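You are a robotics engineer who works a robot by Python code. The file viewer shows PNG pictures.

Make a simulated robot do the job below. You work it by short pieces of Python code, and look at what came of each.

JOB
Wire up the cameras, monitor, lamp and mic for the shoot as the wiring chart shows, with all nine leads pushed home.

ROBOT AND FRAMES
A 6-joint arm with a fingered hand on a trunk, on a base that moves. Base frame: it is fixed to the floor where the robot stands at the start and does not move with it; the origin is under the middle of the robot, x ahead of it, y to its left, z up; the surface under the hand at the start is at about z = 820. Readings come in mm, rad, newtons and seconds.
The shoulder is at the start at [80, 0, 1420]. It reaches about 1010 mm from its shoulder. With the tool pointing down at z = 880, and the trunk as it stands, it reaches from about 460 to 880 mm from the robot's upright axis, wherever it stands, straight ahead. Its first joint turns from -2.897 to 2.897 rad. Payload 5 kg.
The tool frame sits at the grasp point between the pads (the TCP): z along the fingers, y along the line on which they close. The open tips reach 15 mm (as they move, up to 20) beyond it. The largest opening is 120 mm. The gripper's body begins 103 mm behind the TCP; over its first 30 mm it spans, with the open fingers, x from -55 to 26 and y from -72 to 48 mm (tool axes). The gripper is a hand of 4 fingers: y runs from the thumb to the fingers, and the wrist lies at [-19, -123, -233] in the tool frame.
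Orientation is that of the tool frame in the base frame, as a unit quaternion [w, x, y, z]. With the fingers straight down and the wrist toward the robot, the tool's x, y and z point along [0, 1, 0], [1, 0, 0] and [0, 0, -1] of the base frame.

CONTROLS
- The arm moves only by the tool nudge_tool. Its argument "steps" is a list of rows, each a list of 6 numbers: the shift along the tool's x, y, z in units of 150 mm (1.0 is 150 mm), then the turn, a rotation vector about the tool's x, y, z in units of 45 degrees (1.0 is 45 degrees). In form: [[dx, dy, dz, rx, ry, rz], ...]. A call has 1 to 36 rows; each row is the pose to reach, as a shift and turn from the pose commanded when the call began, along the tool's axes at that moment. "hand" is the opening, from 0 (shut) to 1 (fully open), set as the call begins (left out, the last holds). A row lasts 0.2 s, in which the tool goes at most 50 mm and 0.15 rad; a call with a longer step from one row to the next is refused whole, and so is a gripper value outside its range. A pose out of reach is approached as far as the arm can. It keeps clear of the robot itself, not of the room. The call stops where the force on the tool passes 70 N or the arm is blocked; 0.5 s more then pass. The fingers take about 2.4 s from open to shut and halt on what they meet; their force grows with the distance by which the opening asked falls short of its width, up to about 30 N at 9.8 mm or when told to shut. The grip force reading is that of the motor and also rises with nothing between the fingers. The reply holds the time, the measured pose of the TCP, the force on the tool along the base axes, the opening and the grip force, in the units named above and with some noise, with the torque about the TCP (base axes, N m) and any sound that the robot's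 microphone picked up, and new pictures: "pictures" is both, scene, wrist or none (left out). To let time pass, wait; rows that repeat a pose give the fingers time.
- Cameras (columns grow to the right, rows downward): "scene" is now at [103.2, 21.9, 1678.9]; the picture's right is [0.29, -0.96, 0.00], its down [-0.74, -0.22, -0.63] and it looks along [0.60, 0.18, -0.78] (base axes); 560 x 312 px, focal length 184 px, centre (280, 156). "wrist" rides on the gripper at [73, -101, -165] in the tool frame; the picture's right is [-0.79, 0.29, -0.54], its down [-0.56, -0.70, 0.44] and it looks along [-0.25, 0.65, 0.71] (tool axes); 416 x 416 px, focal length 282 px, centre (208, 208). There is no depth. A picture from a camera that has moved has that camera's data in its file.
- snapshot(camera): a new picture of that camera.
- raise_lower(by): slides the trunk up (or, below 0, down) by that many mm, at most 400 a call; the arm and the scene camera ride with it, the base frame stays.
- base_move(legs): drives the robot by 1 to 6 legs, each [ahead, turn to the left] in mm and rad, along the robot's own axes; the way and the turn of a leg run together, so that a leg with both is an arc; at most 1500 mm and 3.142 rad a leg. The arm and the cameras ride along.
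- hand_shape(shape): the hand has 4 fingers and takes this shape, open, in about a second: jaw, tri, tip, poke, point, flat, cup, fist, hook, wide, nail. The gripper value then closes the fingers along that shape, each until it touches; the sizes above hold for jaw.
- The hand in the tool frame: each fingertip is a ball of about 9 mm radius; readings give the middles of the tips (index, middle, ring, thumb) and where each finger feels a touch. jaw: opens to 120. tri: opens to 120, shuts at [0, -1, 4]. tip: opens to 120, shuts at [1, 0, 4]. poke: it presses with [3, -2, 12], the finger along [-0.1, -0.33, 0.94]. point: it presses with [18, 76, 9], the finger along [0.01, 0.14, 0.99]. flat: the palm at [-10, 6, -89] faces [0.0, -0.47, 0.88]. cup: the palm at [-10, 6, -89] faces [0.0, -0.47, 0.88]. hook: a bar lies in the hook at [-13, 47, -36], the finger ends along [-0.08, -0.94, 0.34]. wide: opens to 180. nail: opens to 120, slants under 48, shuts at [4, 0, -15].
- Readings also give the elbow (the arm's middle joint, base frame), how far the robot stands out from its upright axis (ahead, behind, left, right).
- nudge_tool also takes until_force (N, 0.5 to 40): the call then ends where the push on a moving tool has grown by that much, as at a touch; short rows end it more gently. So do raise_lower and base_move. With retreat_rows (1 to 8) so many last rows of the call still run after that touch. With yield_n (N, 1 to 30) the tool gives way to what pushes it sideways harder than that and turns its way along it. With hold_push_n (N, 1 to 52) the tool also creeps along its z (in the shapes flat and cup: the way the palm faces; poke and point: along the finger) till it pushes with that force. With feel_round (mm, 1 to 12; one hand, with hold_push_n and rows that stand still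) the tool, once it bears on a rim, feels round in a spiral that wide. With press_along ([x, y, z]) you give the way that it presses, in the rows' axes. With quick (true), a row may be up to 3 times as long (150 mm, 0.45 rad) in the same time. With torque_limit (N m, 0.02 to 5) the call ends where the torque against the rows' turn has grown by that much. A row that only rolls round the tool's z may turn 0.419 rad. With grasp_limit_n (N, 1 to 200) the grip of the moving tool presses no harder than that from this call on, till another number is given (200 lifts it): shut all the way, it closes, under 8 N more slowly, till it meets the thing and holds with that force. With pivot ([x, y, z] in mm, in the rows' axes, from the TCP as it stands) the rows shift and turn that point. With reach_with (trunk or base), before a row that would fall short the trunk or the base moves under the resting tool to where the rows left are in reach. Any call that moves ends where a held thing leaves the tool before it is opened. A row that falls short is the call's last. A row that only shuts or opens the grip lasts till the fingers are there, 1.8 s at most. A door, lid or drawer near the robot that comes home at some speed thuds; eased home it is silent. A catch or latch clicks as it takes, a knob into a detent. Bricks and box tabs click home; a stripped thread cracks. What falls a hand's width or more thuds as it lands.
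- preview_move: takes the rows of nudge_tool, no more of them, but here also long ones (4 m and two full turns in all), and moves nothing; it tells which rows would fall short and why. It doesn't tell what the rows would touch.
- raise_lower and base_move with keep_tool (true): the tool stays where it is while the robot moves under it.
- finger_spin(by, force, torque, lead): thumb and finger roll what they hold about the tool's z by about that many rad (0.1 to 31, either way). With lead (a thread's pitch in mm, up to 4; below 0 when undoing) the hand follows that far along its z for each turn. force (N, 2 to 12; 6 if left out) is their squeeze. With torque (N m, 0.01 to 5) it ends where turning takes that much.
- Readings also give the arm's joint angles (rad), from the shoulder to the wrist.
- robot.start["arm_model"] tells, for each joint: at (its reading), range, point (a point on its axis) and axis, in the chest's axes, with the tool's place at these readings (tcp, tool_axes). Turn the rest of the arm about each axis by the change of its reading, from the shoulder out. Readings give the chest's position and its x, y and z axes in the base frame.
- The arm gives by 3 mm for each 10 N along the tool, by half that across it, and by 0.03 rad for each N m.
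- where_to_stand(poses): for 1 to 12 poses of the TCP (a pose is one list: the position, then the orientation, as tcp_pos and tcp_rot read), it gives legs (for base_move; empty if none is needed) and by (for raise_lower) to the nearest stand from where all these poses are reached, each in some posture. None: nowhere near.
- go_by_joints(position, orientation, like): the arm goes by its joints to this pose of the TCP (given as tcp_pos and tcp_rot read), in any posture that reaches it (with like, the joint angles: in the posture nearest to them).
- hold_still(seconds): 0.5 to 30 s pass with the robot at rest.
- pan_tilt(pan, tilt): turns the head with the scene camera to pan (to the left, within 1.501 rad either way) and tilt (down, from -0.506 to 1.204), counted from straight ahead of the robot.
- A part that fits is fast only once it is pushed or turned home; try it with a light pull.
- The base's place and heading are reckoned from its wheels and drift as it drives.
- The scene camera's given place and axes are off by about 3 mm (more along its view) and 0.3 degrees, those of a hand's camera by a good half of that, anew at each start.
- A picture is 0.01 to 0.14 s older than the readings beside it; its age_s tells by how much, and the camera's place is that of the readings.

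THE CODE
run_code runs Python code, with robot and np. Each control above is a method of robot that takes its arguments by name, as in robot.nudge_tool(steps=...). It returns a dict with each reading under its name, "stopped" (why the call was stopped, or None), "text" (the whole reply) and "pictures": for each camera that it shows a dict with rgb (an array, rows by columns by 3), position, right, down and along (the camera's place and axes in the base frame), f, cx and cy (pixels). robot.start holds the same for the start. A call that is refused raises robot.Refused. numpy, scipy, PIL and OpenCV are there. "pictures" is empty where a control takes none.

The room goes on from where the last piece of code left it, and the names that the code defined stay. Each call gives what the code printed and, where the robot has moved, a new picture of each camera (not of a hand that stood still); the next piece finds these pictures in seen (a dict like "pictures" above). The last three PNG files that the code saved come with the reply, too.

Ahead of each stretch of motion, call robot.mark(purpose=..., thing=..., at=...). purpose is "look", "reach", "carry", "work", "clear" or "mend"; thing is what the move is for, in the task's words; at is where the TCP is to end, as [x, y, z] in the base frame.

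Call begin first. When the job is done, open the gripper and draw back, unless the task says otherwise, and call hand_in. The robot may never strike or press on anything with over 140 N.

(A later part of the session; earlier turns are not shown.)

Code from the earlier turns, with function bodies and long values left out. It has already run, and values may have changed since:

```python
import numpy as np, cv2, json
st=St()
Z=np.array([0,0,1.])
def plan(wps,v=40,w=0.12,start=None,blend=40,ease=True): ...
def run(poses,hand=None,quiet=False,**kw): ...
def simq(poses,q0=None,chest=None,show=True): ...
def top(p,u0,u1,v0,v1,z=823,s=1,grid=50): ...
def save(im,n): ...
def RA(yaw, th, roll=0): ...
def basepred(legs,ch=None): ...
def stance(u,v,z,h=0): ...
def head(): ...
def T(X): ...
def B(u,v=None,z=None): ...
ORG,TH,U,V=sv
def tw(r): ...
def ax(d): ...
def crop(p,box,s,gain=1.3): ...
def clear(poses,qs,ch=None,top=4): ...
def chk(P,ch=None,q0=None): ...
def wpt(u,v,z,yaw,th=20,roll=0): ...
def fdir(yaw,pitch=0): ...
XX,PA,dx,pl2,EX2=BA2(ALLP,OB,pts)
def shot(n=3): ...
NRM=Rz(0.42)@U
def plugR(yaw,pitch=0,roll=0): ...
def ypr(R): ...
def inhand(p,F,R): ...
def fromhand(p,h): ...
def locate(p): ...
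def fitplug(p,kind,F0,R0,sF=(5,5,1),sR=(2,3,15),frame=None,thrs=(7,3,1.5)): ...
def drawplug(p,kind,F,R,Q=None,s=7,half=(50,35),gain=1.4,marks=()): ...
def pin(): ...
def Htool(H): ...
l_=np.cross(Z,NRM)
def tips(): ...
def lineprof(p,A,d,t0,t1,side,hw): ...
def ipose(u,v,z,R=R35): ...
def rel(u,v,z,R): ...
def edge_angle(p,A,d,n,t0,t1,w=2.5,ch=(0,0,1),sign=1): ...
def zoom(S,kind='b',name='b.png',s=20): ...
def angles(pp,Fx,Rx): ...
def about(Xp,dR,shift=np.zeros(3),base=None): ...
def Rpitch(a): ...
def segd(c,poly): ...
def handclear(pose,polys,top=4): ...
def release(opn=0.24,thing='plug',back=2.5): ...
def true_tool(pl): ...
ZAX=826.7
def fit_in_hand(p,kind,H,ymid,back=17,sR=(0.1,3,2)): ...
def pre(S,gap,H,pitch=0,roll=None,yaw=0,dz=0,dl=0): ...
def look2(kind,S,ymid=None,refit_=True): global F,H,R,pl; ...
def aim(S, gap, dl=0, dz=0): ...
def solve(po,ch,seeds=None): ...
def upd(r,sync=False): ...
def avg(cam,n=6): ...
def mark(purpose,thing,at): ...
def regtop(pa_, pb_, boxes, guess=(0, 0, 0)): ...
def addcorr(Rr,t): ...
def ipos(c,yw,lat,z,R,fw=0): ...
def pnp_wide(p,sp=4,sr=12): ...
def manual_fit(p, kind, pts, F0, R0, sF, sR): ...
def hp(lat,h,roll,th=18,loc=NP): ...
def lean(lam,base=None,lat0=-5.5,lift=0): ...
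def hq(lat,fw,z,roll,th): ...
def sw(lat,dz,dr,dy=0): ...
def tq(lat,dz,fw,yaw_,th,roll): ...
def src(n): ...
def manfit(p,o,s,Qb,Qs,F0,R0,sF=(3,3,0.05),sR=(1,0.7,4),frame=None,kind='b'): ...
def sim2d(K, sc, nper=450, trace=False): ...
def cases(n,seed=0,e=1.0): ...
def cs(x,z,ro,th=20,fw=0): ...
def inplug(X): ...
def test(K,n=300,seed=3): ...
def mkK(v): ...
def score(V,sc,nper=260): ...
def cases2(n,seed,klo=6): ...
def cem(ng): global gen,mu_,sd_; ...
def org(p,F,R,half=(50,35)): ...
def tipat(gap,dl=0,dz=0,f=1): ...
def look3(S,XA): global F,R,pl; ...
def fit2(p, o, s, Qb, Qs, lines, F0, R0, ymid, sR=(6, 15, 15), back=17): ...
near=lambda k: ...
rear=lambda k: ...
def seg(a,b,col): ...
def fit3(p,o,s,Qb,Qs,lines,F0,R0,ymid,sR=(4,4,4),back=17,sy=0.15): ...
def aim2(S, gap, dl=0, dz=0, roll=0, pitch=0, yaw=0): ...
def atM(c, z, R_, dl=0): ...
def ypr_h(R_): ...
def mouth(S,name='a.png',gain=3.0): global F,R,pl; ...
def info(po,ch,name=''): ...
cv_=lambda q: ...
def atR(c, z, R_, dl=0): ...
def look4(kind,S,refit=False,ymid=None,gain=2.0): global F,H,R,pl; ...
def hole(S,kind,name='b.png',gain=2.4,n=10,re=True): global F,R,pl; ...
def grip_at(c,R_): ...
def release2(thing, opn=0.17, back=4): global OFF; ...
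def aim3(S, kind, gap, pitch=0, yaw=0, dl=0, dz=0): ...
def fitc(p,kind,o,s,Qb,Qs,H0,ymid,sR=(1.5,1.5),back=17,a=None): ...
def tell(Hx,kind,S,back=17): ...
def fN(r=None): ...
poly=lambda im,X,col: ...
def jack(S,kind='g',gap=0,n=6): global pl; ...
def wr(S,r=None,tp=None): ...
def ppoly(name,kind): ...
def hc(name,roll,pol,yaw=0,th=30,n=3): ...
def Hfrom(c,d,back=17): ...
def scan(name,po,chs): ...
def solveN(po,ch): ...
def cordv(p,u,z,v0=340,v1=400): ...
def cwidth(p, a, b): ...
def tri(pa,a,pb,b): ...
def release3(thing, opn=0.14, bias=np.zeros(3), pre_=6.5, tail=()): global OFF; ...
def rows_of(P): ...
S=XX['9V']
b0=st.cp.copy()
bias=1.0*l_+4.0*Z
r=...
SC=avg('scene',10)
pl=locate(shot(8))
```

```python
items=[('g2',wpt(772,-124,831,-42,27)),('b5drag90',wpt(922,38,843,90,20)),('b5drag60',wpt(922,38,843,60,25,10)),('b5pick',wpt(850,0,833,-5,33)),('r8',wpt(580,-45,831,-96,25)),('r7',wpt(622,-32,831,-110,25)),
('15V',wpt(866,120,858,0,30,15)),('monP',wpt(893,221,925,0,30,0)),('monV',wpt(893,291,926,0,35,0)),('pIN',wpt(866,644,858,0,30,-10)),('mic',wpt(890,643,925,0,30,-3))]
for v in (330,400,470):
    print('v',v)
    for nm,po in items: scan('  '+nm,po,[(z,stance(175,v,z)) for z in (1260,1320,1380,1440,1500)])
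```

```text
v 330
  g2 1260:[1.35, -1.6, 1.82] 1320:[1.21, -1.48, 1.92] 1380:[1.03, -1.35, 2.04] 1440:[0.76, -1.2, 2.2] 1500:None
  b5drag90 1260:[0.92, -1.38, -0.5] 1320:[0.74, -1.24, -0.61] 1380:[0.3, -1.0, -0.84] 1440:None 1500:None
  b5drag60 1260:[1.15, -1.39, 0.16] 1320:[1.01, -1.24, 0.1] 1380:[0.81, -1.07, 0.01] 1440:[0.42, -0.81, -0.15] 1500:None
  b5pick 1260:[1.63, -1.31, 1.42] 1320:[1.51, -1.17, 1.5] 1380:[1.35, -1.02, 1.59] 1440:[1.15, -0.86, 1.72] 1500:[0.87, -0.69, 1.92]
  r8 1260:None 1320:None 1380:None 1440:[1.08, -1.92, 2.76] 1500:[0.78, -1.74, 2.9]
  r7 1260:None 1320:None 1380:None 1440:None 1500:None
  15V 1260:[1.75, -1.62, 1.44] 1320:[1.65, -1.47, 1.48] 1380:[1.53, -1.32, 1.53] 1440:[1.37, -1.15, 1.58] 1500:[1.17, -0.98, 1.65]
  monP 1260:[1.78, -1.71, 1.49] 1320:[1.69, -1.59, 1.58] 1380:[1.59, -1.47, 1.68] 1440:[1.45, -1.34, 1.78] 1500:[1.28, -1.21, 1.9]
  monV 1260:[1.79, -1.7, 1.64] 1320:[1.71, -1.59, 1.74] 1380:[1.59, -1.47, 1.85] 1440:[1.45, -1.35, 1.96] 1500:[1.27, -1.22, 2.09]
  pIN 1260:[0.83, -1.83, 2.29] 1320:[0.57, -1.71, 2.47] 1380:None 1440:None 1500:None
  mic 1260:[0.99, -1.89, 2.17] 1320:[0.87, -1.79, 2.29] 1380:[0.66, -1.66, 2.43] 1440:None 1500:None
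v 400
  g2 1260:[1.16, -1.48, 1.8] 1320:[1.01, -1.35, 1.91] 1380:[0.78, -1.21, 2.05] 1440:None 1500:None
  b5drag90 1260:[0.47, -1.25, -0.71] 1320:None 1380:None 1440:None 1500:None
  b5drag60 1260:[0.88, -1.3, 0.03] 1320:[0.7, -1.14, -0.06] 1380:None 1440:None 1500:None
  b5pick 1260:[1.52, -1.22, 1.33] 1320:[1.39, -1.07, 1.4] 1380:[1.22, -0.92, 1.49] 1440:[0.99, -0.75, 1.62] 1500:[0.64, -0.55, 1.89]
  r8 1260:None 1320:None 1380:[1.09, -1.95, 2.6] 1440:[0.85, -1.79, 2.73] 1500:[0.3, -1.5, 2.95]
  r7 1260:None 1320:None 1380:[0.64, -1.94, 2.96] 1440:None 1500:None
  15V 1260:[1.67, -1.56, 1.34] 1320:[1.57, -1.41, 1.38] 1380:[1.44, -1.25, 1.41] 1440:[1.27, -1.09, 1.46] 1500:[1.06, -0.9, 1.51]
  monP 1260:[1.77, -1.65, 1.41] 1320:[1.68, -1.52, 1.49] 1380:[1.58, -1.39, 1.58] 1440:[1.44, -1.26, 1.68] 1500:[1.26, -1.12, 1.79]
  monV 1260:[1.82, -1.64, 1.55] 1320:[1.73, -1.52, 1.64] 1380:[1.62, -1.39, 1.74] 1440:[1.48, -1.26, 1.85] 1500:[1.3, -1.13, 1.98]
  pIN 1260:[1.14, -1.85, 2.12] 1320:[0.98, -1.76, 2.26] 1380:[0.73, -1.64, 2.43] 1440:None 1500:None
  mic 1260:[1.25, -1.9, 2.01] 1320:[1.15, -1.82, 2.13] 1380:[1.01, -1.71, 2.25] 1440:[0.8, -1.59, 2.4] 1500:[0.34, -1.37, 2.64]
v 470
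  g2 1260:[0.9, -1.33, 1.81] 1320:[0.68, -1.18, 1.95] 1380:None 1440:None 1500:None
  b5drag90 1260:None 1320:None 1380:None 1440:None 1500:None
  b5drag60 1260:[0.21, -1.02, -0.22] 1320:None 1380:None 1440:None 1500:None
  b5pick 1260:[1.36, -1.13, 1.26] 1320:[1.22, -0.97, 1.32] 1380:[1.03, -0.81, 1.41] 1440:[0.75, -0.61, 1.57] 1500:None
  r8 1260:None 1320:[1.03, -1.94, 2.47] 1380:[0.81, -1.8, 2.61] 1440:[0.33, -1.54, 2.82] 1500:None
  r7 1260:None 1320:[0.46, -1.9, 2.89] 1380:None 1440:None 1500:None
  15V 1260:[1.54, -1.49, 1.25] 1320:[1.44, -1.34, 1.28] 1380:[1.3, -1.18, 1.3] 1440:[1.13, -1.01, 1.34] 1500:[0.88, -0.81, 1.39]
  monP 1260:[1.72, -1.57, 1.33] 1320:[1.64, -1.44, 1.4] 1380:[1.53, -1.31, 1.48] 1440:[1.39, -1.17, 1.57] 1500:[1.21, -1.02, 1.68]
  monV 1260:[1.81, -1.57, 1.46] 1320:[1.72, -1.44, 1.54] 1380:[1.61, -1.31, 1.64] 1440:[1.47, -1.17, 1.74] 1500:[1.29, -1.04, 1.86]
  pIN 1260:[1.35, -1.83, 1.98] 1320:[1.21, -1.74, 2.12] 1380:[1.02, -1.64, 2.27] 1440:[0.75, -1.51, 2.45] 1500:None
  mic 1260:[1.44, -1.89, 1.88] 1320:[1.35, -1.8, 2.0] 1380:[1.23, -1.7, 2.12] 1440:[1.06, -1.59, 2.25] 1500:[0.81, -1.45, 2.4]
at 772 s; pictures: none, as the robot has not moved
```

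```python
SCb=avg('scene',6); print(T(st.chest[0]),head())
a=np.pi/2+np.radians(head()); legs=[[-62*a,-a],[240,0],[60*np.pi/2,np.pi/2]]
chp,fp,Rp_=basepred(legs); print(T(chp[0]),T(fp(st.p)))
mark('reach','green lead plug for MIC OUT',fp(st.p))
r=robot.base_move(legs=[[float(x) for x in l] for l in legs]); upd(r,True); print(r['stopped'],T(st.chest[0]),head(),T(st.p))
SC=avg('scene',8); save(np.vstack([top(SCb,480,1000,-230,720,s=1.2),top(SC,480,1000,-230,720,s=1.2)]),'c.png')
```

```text
[ 175.9   620.98 1508.8 ] 0.08105379082614038
[ 173.81  382.98 1508.8 ] [786.09   8.56 949.2 ]
None [ 178.19  388.42 1510.2 ] 0.6511686676127435 [795.58  19.9  947.8 ]
at 783 s; pictures: scene, wrist, c.png
```

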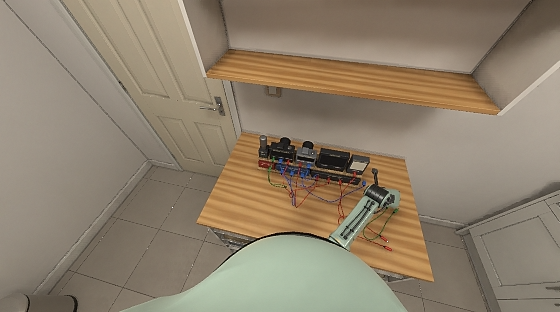

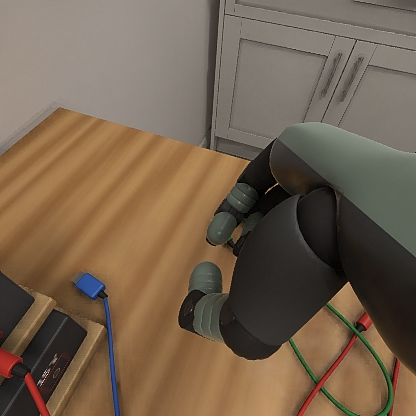

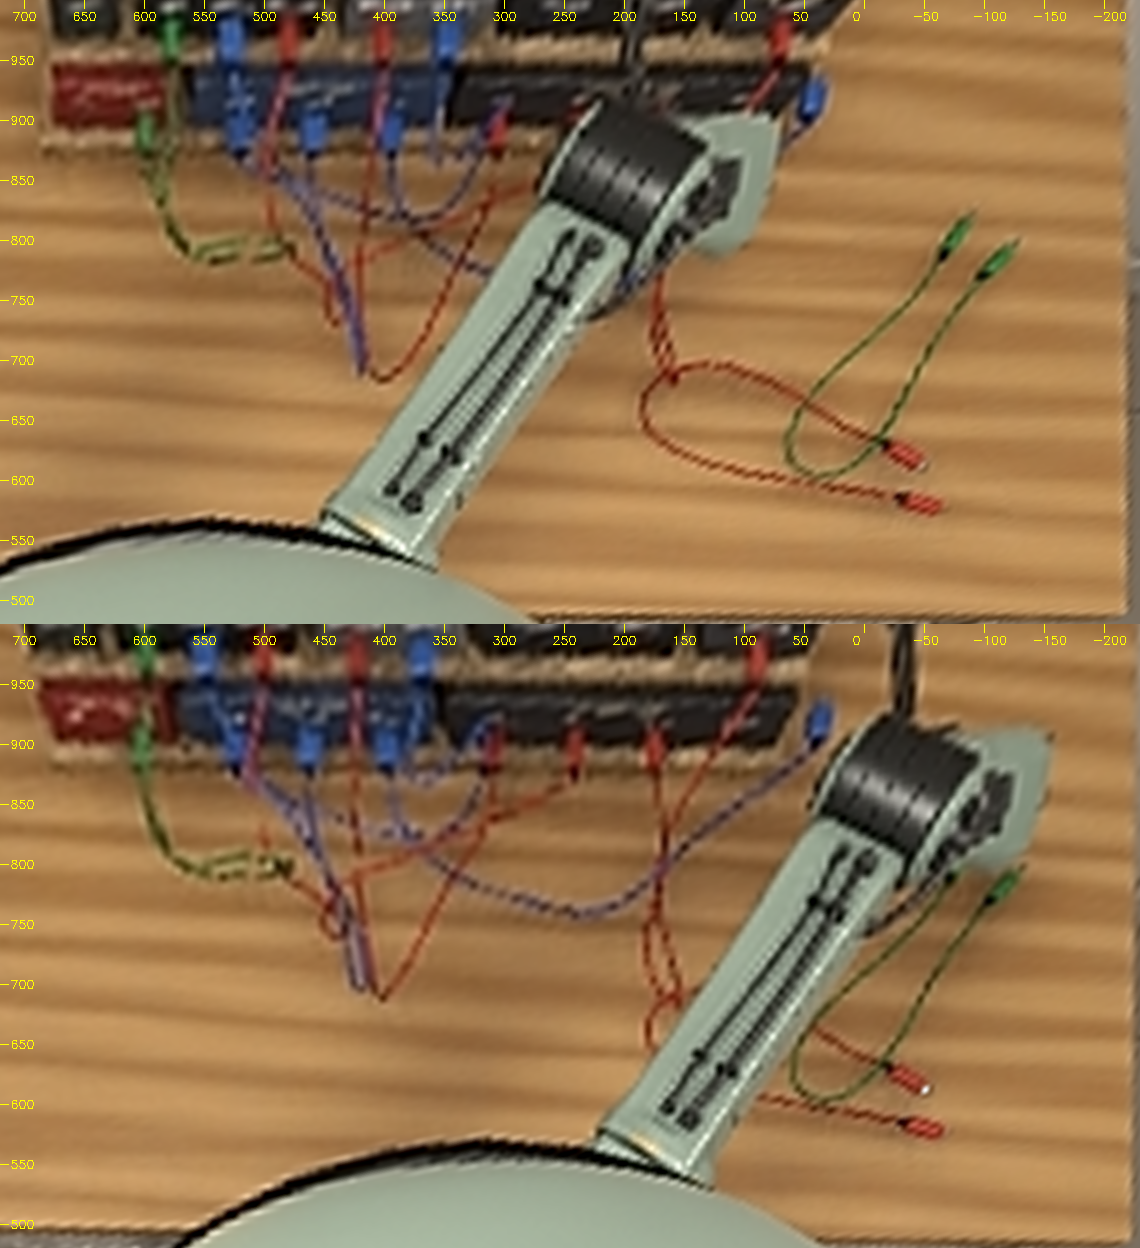

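```python
Rr,t=regtop(SCb,SC,[(560,700,-150,20),(700,800,-150,-90),(600,820,480,700),(690,760,380,480)])
addcorr(Rr,t); print(T(st.chest[0]),head(),T(st.p))
SC=avg('scene',8); pw=shot(8); save(top(pw,560,1000,-200,200,s=2.5,z=826),'b.png')
a_=top(SCb,480,1000,-230,720,s=1.4); b_=top(SC,480,1000,-230,720,s=1.4); save(((a_.astype(int)+b_)//2).astype(np.uint8),'c.png')
```

```text
reg [-6, 0, 1] [-4.86  3.18  0.64] 0.89
[ 173.5   384.68 1510.2 ] 1.2892913180865488 [794.95  23.06 947.8 ]
at 783 s; pictures: b.png, c.png
```

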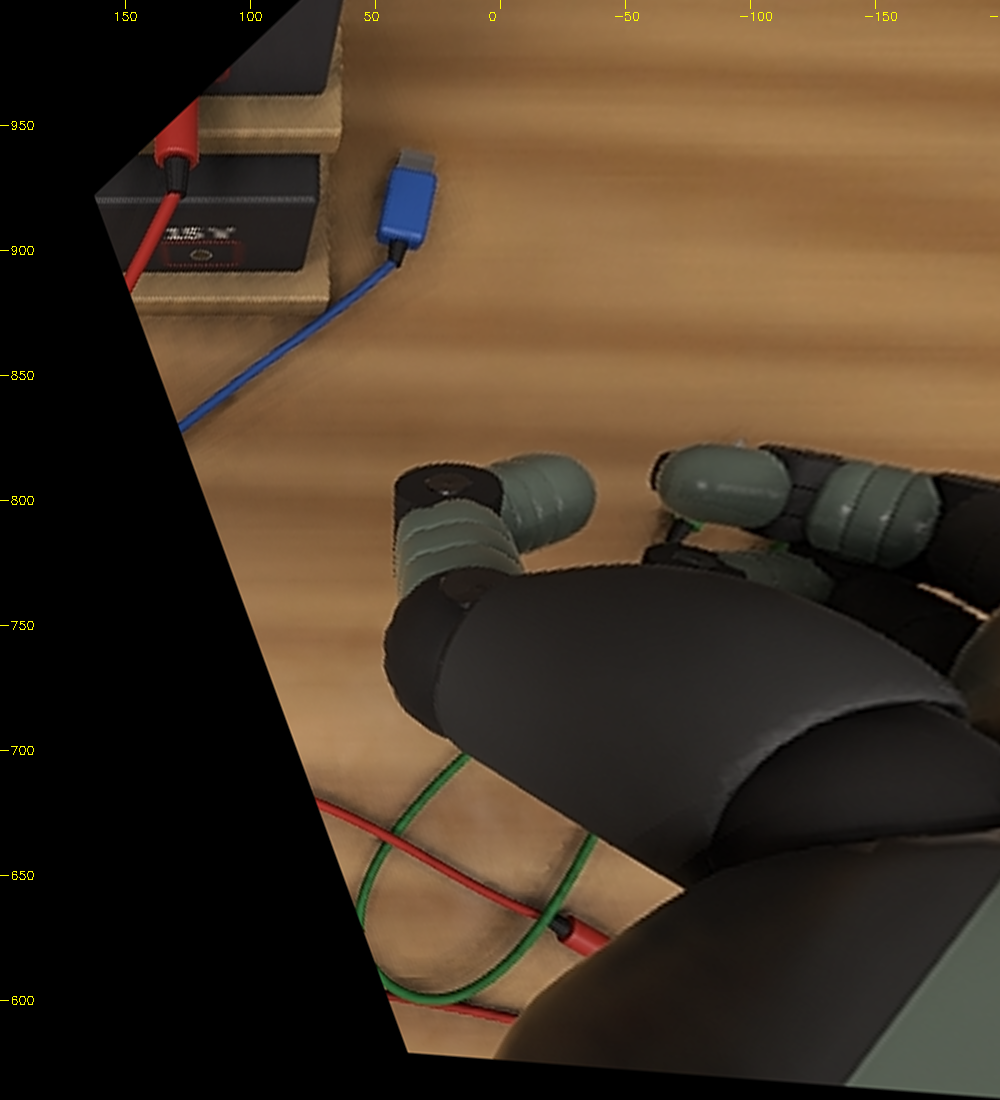

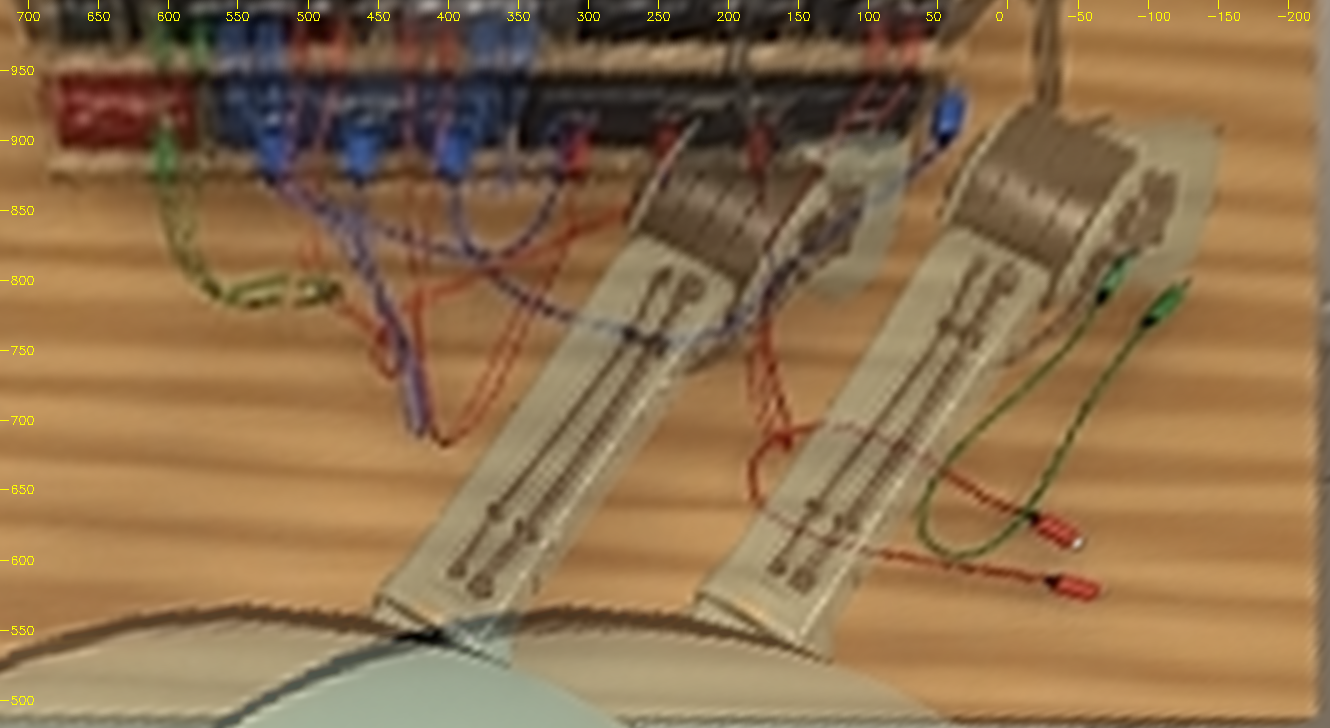

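```python
r=robot.raise_lower(by=-145,keep_tool=True); upd(r); print(T(st.chest[0]),T(st.p),T(st.cp)); upd(r,True)
e=wpt(778,-122,858,-42,28); mark('reach','green lead plug for PREAMP IN',e[0])
P=plan([wpt(778,-80,915,-25,29),e],v=36,w=0.13,blend=30); chk(P)
r=run(P,hand=0.18)
pw=shot(6); save(crop(pw,(0,0,416,416),2.2,1.4),'a.png'); save(top(pw,730,860,-180,-40,z=826,s=6,grid=20),'b.png'); print(pin())
```

```text
[ 173.78  383.2  1364.  ] [793.6   21.78 948.9 ] [794.95  23.06 947.8 ]
n 8 worst 0.0 qend [0.6, 0.64, 0.0, 0.99, -0.74, -1.33, 1.97] maxstep 0.19
clear [('ring', 'table', 31, 7), ('ringp', 'table', 34, 7), ('thk', 'table', 35, 7), ('dip', 'table', 37, 7)]
clock: 787.9 | tcp_pos: [755.5, -209.5, 842.0] | contact_force: [0.4, 0.1, 0.8] | ft_torque: [-0.01, 0.01, 0.0] | width: 20.9 | finger_force: 0.0 | joint angles: [0.592, 0.641, 0.0, 0.976, -0.742, -1.328, 1.979] | joints allow a turn about the tool's z of: [0.698, -3.491]
[ 778.83 -119.5   857.78]
at 788 s; pictures: scene, wrist, a.png, b.png
```

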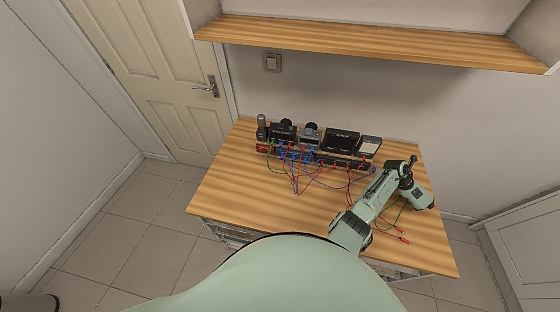

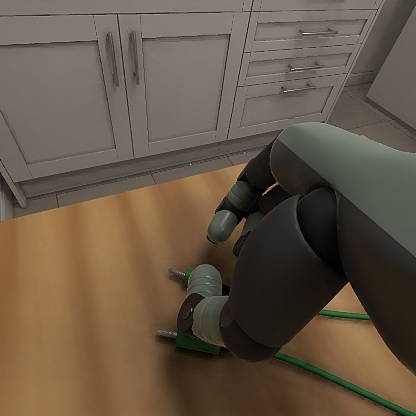

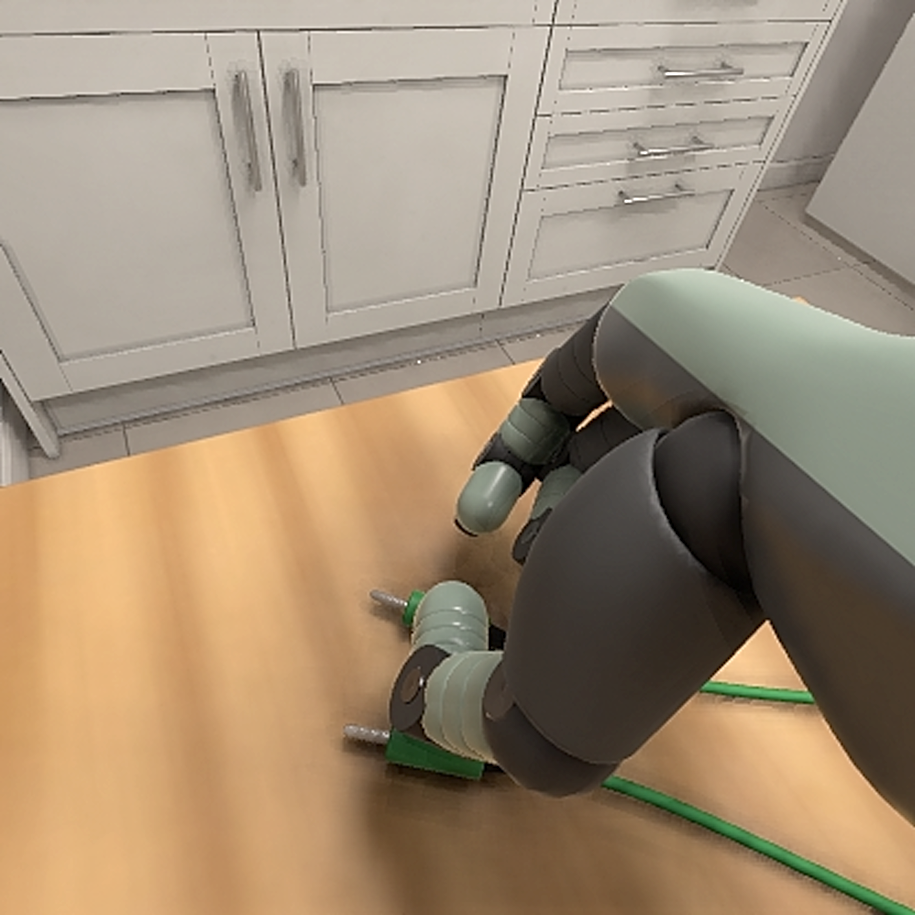

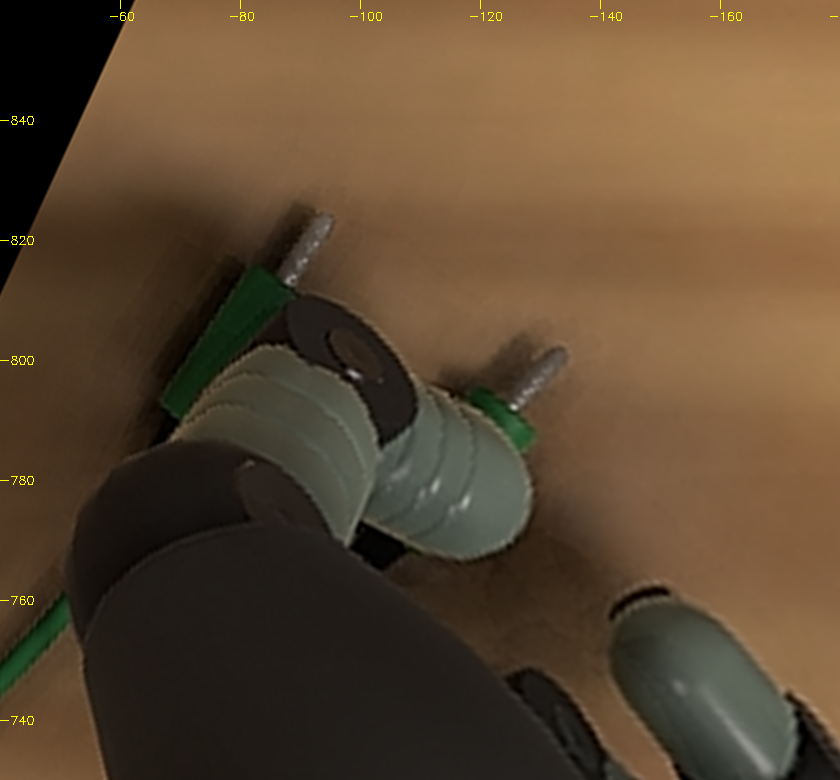

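```python
F,R,Q,e_=fitplug(pw,'g',B(792,-124.5,ZAX),plugR(-44),sF=(2,2,0.05),sR=(0.1,0.5,3),frame=np.eye(3),thrs=(3,2,1.2)); print(T(F),ypr(R),e_,len(Q))
y0=ypr(R)[0]; c=F-16.5*R[:,0]; l0=np.cross(Z,fdir(y0)); c1=c-3.0*l0; lm=np.cross(Z,fdir(y0-4))
r=run(plan([atR(c1,843,RA(y0,28))],v=14,ease=False),quiet=True); print(pin(),T(c1))
rows=[atR(c1,838.8,RA(y0,28))]+[atR(c1-d*lm,z,RA(y0+y,28)) for d,z,y in ((4,838,-1),(10,837.6,-3),(16,836.6,-5),(21,834.6,-7),(24,832,-8),(24.5,829,-8))]; chk(rows)
r=run(rows,until_force=3); print('down',pin().round(1),tw(r))
pw=shot(6); F0,R0=fromhand(pw,Hfrom([1.2,-6,-13],[0.88,0,0.47])); F0[2]=ZAX
F,R,Q,e_=fitplug(pw,'g',F0,plugR(y0-8),sF=(6,6,0.05),sR=(0.1,0.5,8),frame=np.eye(3),thrs=(12,7,3,1.5)); print(T(F),ypr(R),e_,len(Q))
save(drawplug(pw,'g',F,R,Q,half=(60,55),gain=1.7,s=8),'a.png'); H=inhand(pw,F,R); t=Htool(H); print(t[0]-17*t[1][:,0],t[1][:,0])
```

```text
[ 791.77 -124.12  826.7 ] [-43.06   0.14  -0.  ] 0.3807779456314614 74
[ 778.39 -113.27  842.77] [ 777.67 -115.05  826.66]
n 7 worst 0.0 qend [0.6, 0.7, 0.0, 0.78, -0.79, -1.33, 2.18] maxstep 0.04
clear [('ring', 'table', 2, 6), ('ringp', 'table', 5, 6), ('thk', 'table', 6, 6), ('dip', 'table', 8, 6)]
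STOPPED stopped in row 7: the force on the tool changed by as much as was asked; the commanded pose now lies on the row's line, as far along as the tool got
clock: 791.0 | tcp_pos: [736.1, -218.1, 815.3] | contact_force: [0.3, -0.1, 1.0] | ft_torque: [0.02, -0.03, 0.02] | width: 21.5 | finger_force: 0.1 | touch: [-, -, -, [-1.9, -15.4, -7.3]] | joint angles: [0.6, 0.709, 0.0, 0.773, -0.784, -1.333, 2.183] | joints allow a turn about the tool's z of: [0.349, -1.396] | stopped in row 7: the force on the tool changed by as much as was asked; the commanded pose now lies on the row's line, as far along as the tool got
down [ 761.1 -130.   831.1] [None, None, None, [772.6, -119.7, 820.9]]
[ 776.57 -141.86  826.7 ] [-50.03  -0.03   0.  ] 0.3860773678865874 117
[  4.67  -5.61 -11.24] [ 0.88 -0.01  0.47]
at 791 s; pictures: scene, wrist, a.png
```

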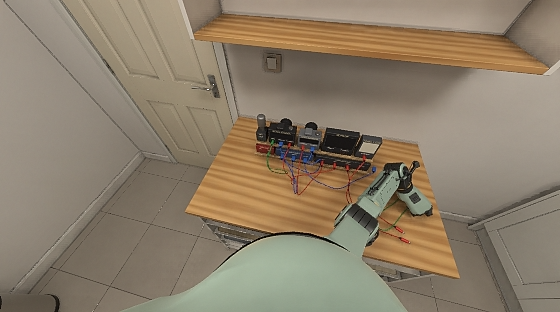

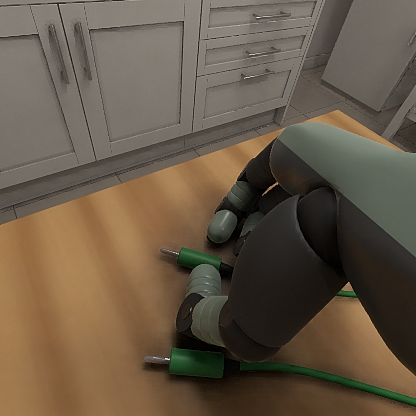

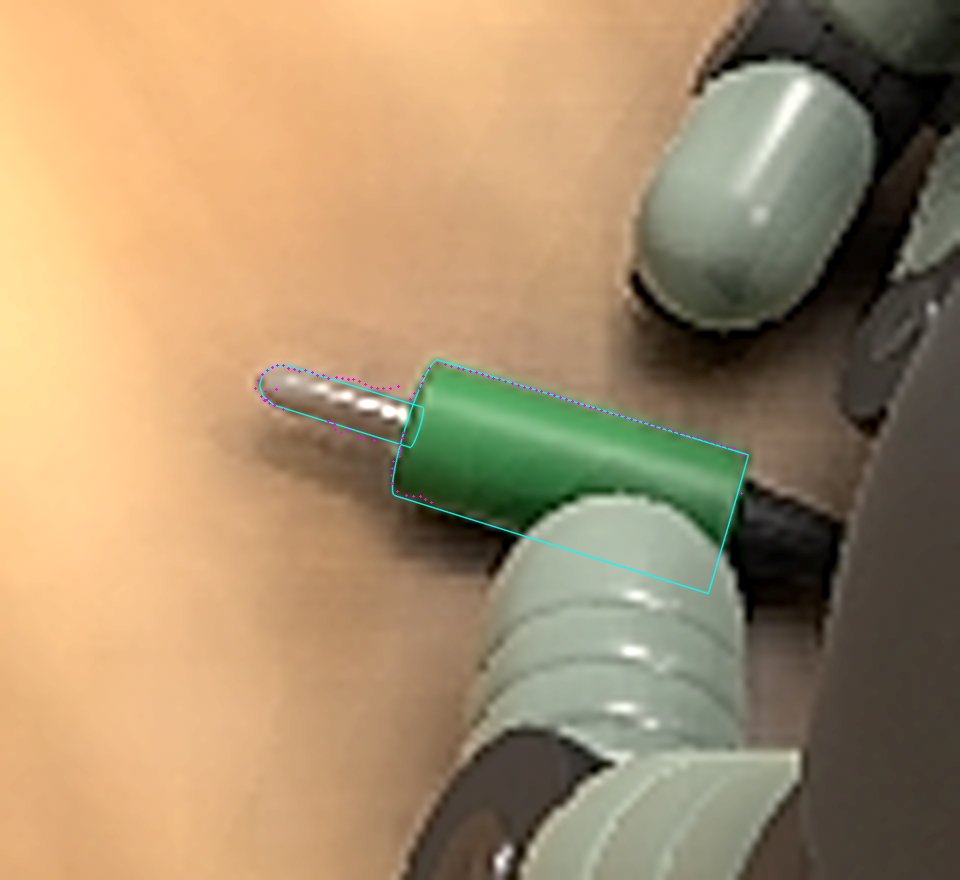

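```python
b0=st.cp+1.6*fdir(-51)
r=run([(b0,st.cR)]*4,hand=0,grasp_limit_n=5,hold_push_n=3,press_along=ax(-Z)); print(tw(r))
S=XX['pIN']; mark('carry','green lead plug to PREAMP IN',pre(S,30,H,roll=-10)[0])
r=run([(st.cp+z*Z+a*U,st.cR) for z,a in ((3,0),(9,0),(17,-1),(27,-4),(38,-9))],hand=0,grasp_limit_n=9); print(r['fingertips'],pin().round(1))
pw=shot(6); tch=[t for t in r['touch'] if t is not None]; ym=np.mean([t[1] for t in tch])+0.7; print(ym)
H,Q=fit_in_hand(pw,'g',Hfrom([2.5,-1.8,-11.5],[0.86,0.0,0.51]),(ym-1.8)/2,sR=(0.1,4,1)); F,R=fromhand(pw,H); print(ypr(R)); H0=H
save(drawplug(pw,'g',F,R,Q,half=(55,40),gain=1.7,s=9),'a.png')
```

```text
clock: 792.4 | tcp_pos: [736.7, -218.8, 815.3] | contact_force: [-0.1, 0.8, 1.9] | mean force: [0.17, 0.05, 1.2] | ft_torque: [0.03, -0.02, -0.01] | width: 6.1 | finger_force: 4.4 | touch: [[4.6, 2.8, -12.7], -, -, [0.3, -9.8, -12.8]] | joint angles: [0.6, 0.716, 0.0, 0.757, -0.785, -1.326, 2.189] | joints allow a turn about the tool's z of: [0.349, -1.396]
[[761.1, -134.3, 828.7], None, None, [768.5, -123.4, 826.8]]
clock: 793.9 | tcp_pos: [728.6, -218.7, 853.1] | contact_force: [-0.4, 0.6, -0.3] | ft_torque: [-0.03, -0.03, -0.02] | width: 4.2 | finger_force: 8.6 | touch: [[4.1, 3.4, -12.3], -, -, [3.2, -7.6, -12.2]] | joint angles: [0.609, 0.663, 0.0, 0.967, -0.763, -1.435, 2.07] | joints allow a turn about the tool's z of: [0.873, -4.014]
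[[5.1, 9.7, -13.4], [-11.0, -2.7, -68.2], [-34.2, -4.5, -76.8], [3.0, -14.5, -17.2]] [ 753.7 -131.5  868.9]
-1.3999999999999997
depth by fingers -1.2
in tool [  4.3  -1.6 -12. ] [ 0.86 -0.03  0.51] rms 0.32 112
[-49.06  -2.51   0.2 ]
at 794 s; pictures: scene, wrist, a.png
```

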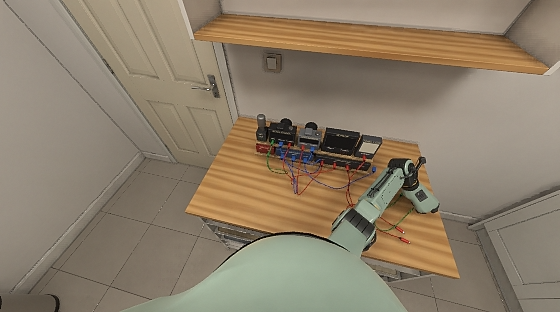

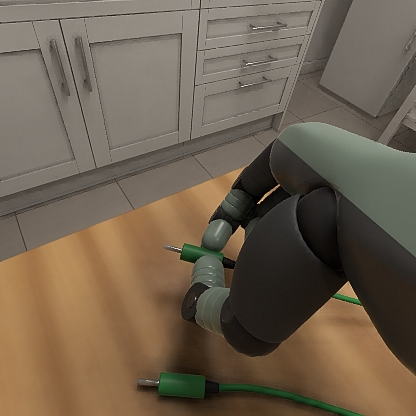

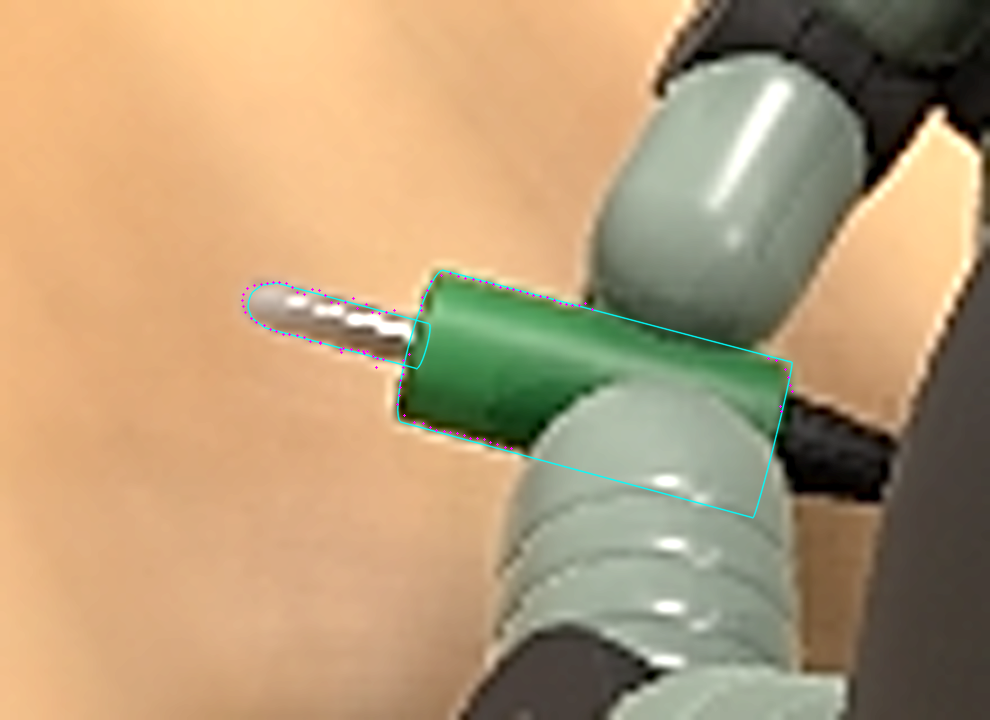

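```python
def tryp(W,v=45,w=0.12,blend=50):
    P=plan(W,v=v,w=w,blend=blend); qs=simq(P); print('q5min',qs[:,5].min().round(2),'q3',qs[:,3].min().round(2),qs[:,3].max().round(2),'q6',qs[:,6].max().round(2)); clear(P,qs)
    for i in range(0,1):
        pv=robot.preview_move(steps=rows_of(P[:36])); print(pv['text'].split('\n')[0][:230])
    return P
W=[wpt(660,-100,940,-45,28),wpt(590,0,950,-40,24),wpt(610,200,925,-30,18),wpt(655,400,905,-18,14),wpt(640,600,900,0,20),wpt(620,770,895,15,26)]
P=tryp(W)
```

```text
n 24 worst 66.1 qend [-1.11, 0.39, 0.0, 1.52, -0.83, -2.01, 2.24] maxstep 0.25
q5min -2.01 q3 1.14 2.18 q6 2.24
clear [('ring', 'table', 55, 0), ('ringp', 'table', 58, 0), ('thk', 'table', 59, 0), ('dip', 'table', 61, 0)]
would fall short: row 11, 12, 13, 14, 15, 16, 17, 18, 19, 20, 21, 22, 23, 24 (row 11: joint 5 at its end (1 is at the shoulder); short by 45.0 mm and 0.052 rad; the last pose is in reach with the trunk moved by 50.0 mm; with reach
at 794 s; pictures: scene, wrist
```

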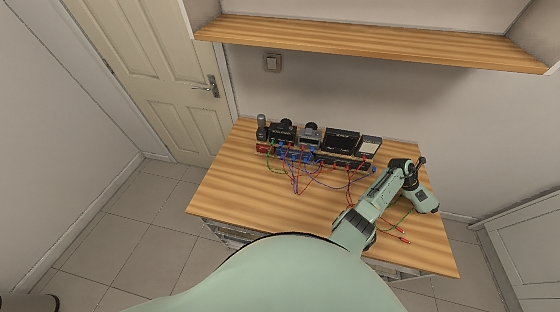

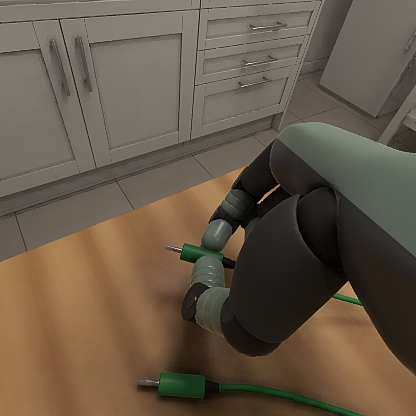

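```python
def feas(u,v,z,yaw,th,roll=0,ch=None):
    ch=ch or st.chest; po=wpt(u,v,z,yaw,th,roll); q=solve(po,ch)
    if q is None: return None
    w=po[0]+po[1]@np.array([-19,-123,-233.]); return float(round(q[5],2)),int(np.linalg.norm((w-ch[0])[:2]))
for u,v,z in ((590,0,940),(615,200,900),(660,400,885),(640,600,885),(620,770,885)):
    b=np.degrees(np.arctan2(v-384,u-174))
    for th in (18,30):
        print((u,v,z),'th',th,[(int(b+d),feas(u,v,z,b+d,th)) for d in (-30,-15,0,15,30)])
```

```text
(590, 0, 940) th 18 [(-72, None), (-57, None), (-42, (-1.9, 493)), (-27, (-1.76, 458)), (-12, (-1.63, 432))]
(590, 0, 940) th 30 [(-72, None), (-57, (-1.88, 497)), (-42, (-1.71, 454)), (-27, (-1.55, 419)), (-12, (-1.42, 395))]
(615, 200, 900) th 18 [(-52, None), (-37, None), (-22, (-1.91, 408)), (-7, (-1.73, 373)), (7, (-1.56, 345))]
(615, 200, 900) th 30 [(-52, None), (-37, (-1.92, 415)), (-22, (-1.72, 371)), (-7, (-1.49, 333)), (7, (-1.29, 308))]
(660, 400, 885) th 18 [(-28, None), (-13, None), (1, (-1.93, 416)), (16, (-1.75, 381)), (31, (-1.57, 354))]
(660, 400, 885) th 30 [(-28, None), (-13, (-1.95, 423)), (1, (-1.75, 379)), (16, (-1.53, 342)), (31, (-1.31, 317))]
(640, 600, 885) th 18 [(-5, None), (9, None), (24, (-1.95, 443)), (39, (-1.78, 408)), (54, (-1.61, 381))]
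(640, 600, 885) th 30 [(-5, None), (9, (-1.97, 449)), (24, (-1.78, 405)), (39, (-1.57, 368)), (54, (-1.36, 344))]
(620, 770, 885) th 18 [(10, None), (25, None), (40, (-1.88, 517)), (55, (-1.72, 483)), (70, (-1.57, 456))]
(620, 770, 885) th 30 [(10, None), (25, (-1.89, 521)), (40, (-1.71, 478)), (55, (-1.53, 443)), (70, (-1.36, 420))]
at 794 s; pictures: none, as the robot has not moved
```

```python
W=[wpt(660,-100,935,-48,29),wpt(590,0,935,-48,30),wpt(622,200,897,-31,30),wpt(665,400,884,-7,30),wpt(645,600,882,16,30),wpt(620,765,882,31,30)]
P=tryp(W,v=40)
pv=robot.preview_move(steps=rows_of(P[:36]))
if pv['text'].startswith('every'):
    P1=plan(W[:3]+[wpt(665,400,884,-7,30)],v=38,blend=50); r=run(P1); print(r['fingertips'])
    SC=avg('scene',8); save(top(SC,480,1000,-230,720,s=1.6),'c.png')
```

```text
n 27 worst 0.0 qend [-1.12, 0.23, 0.0, 1.7, -0.84, -1.82, 2.08] maxstep 0.22
q5min -1.89 q3 1.12 2.14 q6 2.08
clear [('ring', 'table', 53, 0), ('ringp', 'table', 56, 0), ('thk', 'table', 57, 0), ('dip', 'table', 59, 0)]
every row is in reach
clock: 798.4 | tcp_pos: [707.1, 321.4, 865.9] | contact_force: [0.1, 0.2, 0.4] | ft_torque: [0.03, 0.04, -0.02] | width: 4.6 | finger_force: 3.9 | touch: [[4.5, 2.9, -9.3], -, -, [3.6, -6.9, -11.2]] | joint angles: [-0.443, -0.073, 0.0, 2.058, -0.853, -1.855, 2.03] | joints allow a turn about the tool's z of: [0.175, -0.524]
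[[6.2, 9.6, -14.5], [-11.0, -2.7, -68.2], [-34.2, -4.5, -76.8], [4.3, -14.2, -16.9]]
at 799 s; pictures: scene, wrist, c.png
```

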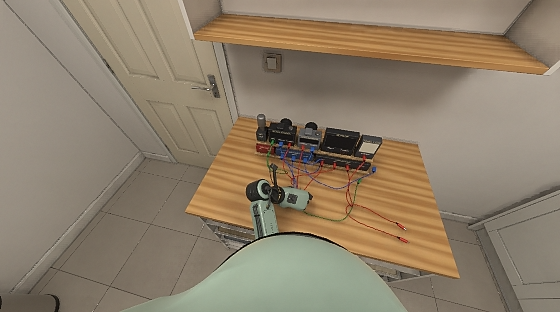

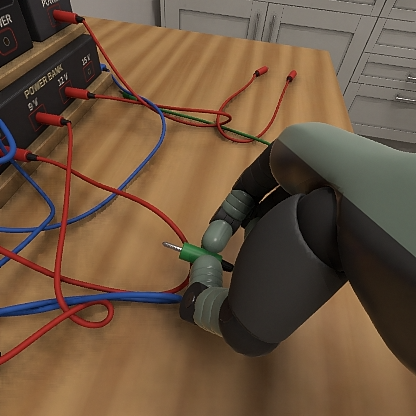

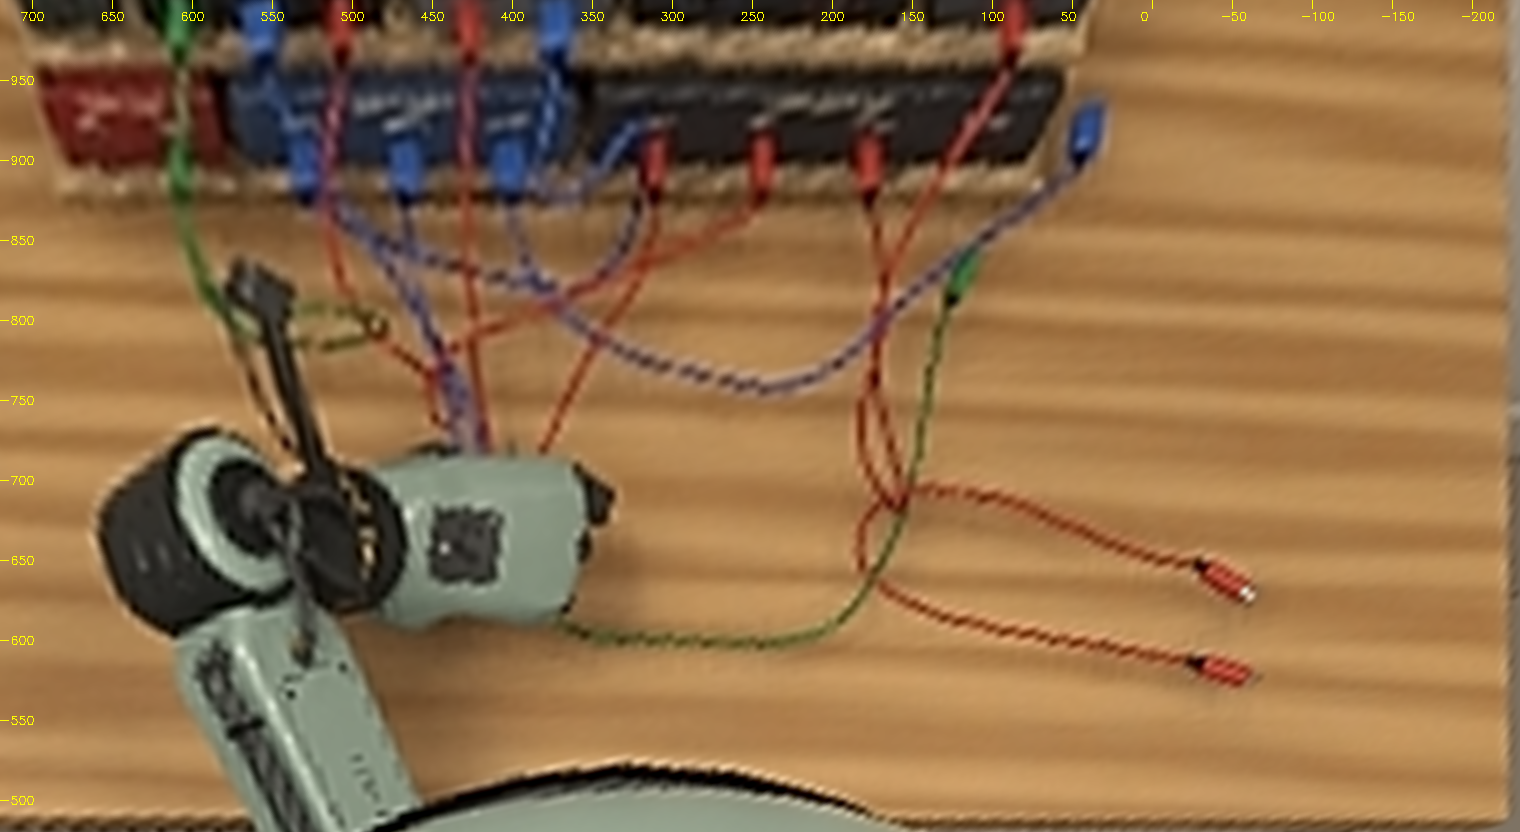

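```python
pw=shot(8); save(crop(pw,(80,50,310,180),6,1.4),'a.png'); F,R=fromhand(pw,H); save(drawplug(pw,'g',F,R,None,half=(55,40),gain=1.7,s=9),'b.png')
```

```text
at 799 s; pictures: a.png, b.png
```

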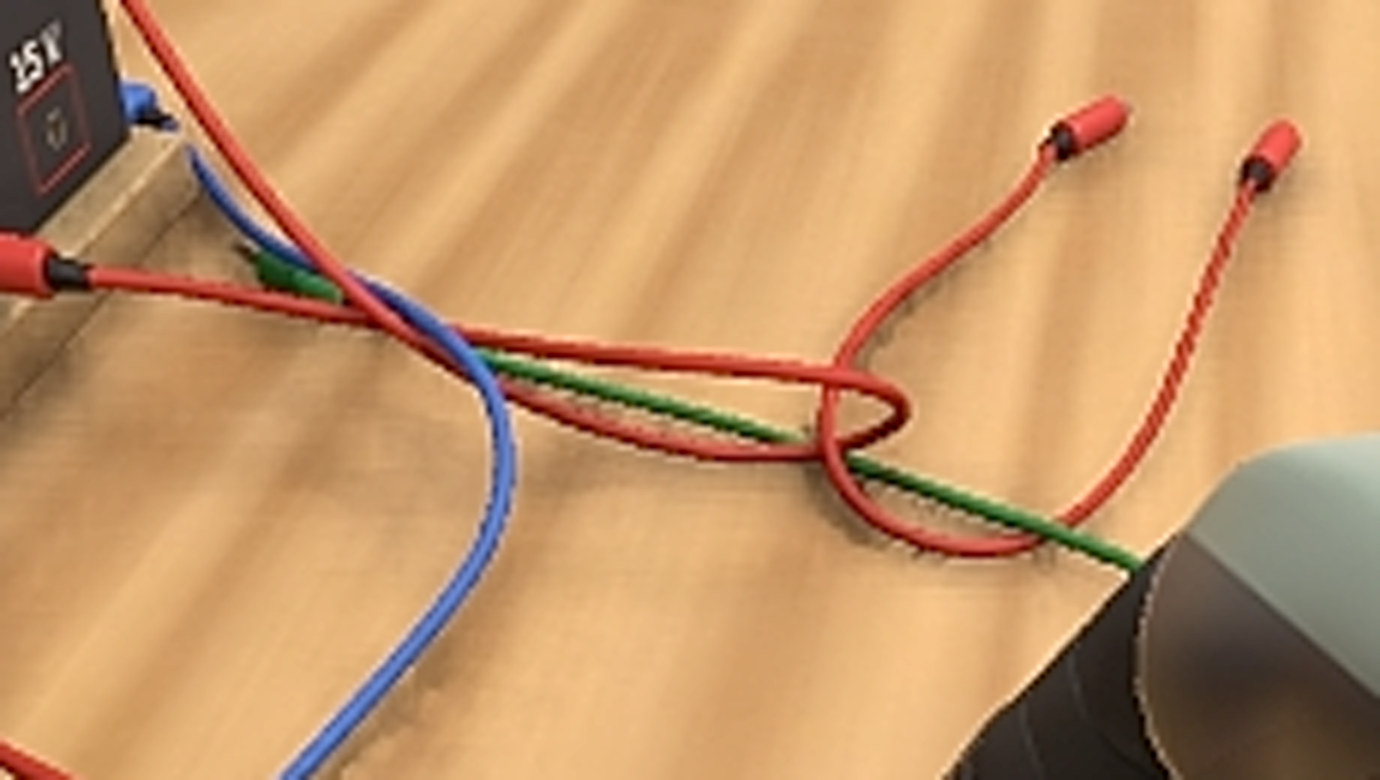

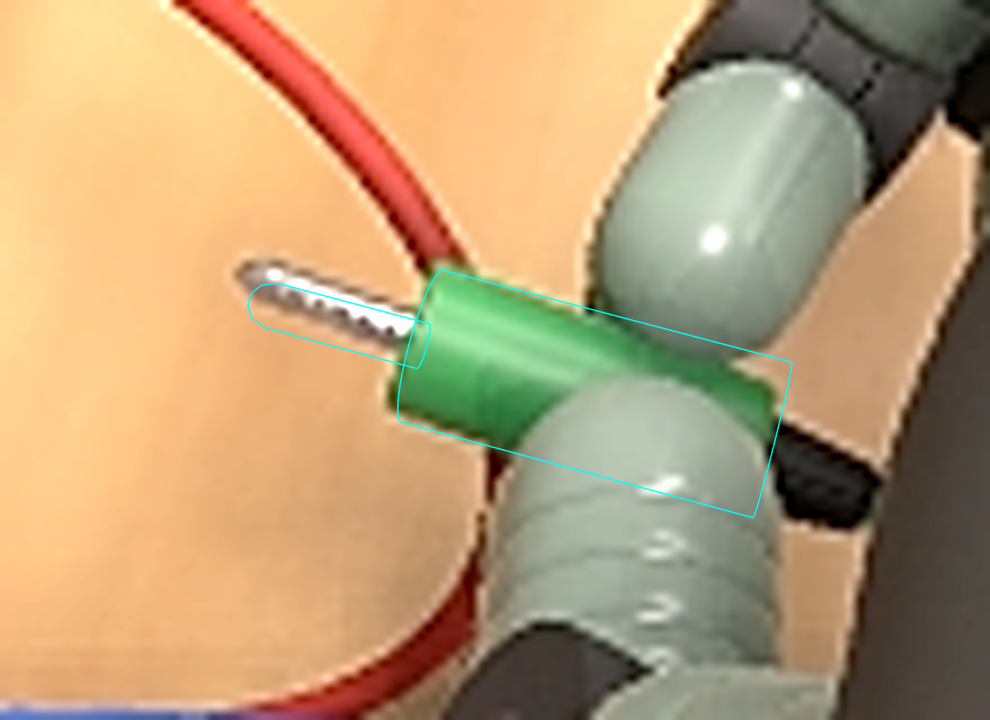

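```python
P=plan([wpt(650,520,872,8,30),wpt(635,620,872,19,30)],v=10,blend=30,ease=False); chk(P)
pv=robot.preview_move(steps=rows_of(P)); print(pv['text'].split('\n')[0][:200])
if pv['text'].startswith('every'):
    r=run(P,until_force=2.2); print(r['fingertips'])
    SC=avg('scene',8); save(top(SC,480,1000,-230,720,s=1.6),'c.png'); pw=shot(6); save(crop(pw,(0,0,416,416),2.4,1.4),'a.png')
```

```text
n 23 worst 0.0 qend [-0.93, 0.03, 0.0, 1.92, -0.85, -1.85, 2.08] maxstep 0.03
clear [('ring', 'table', 43, 15), ('ringp', 'table', 46, 15), ('thk', 'table', 48, 15), ('dip', 'table', 51, 15)]
every row is in reach
clock: 808.2 | tcp_pos: [705.2, 544.6, 854.5] | contact_force: [-0.2, 0.3, 0.8] | ft_torque: [-0.01, -0.03, -0.01] | width: 4.6 | finger_force: 4.4 | touch: [[1.0, 3.0, -7.2], -, -, [4.8, -7.9, -9.2]] | joint angles: [-0.922, 0.026, 0.0, 1.918, -0.845, -1.847, 2.079] | joints allow a turn about the tool's z of: [0.349, -1.222]
[[5.3, 10.0, -13.2], [-11.0, -3.4, -65.1], [-33.0, -6.5, -73.4], [3.4, -15.2, -17.0]]
at 808 s; pictures: scene, wrist, c.png, a.png
```

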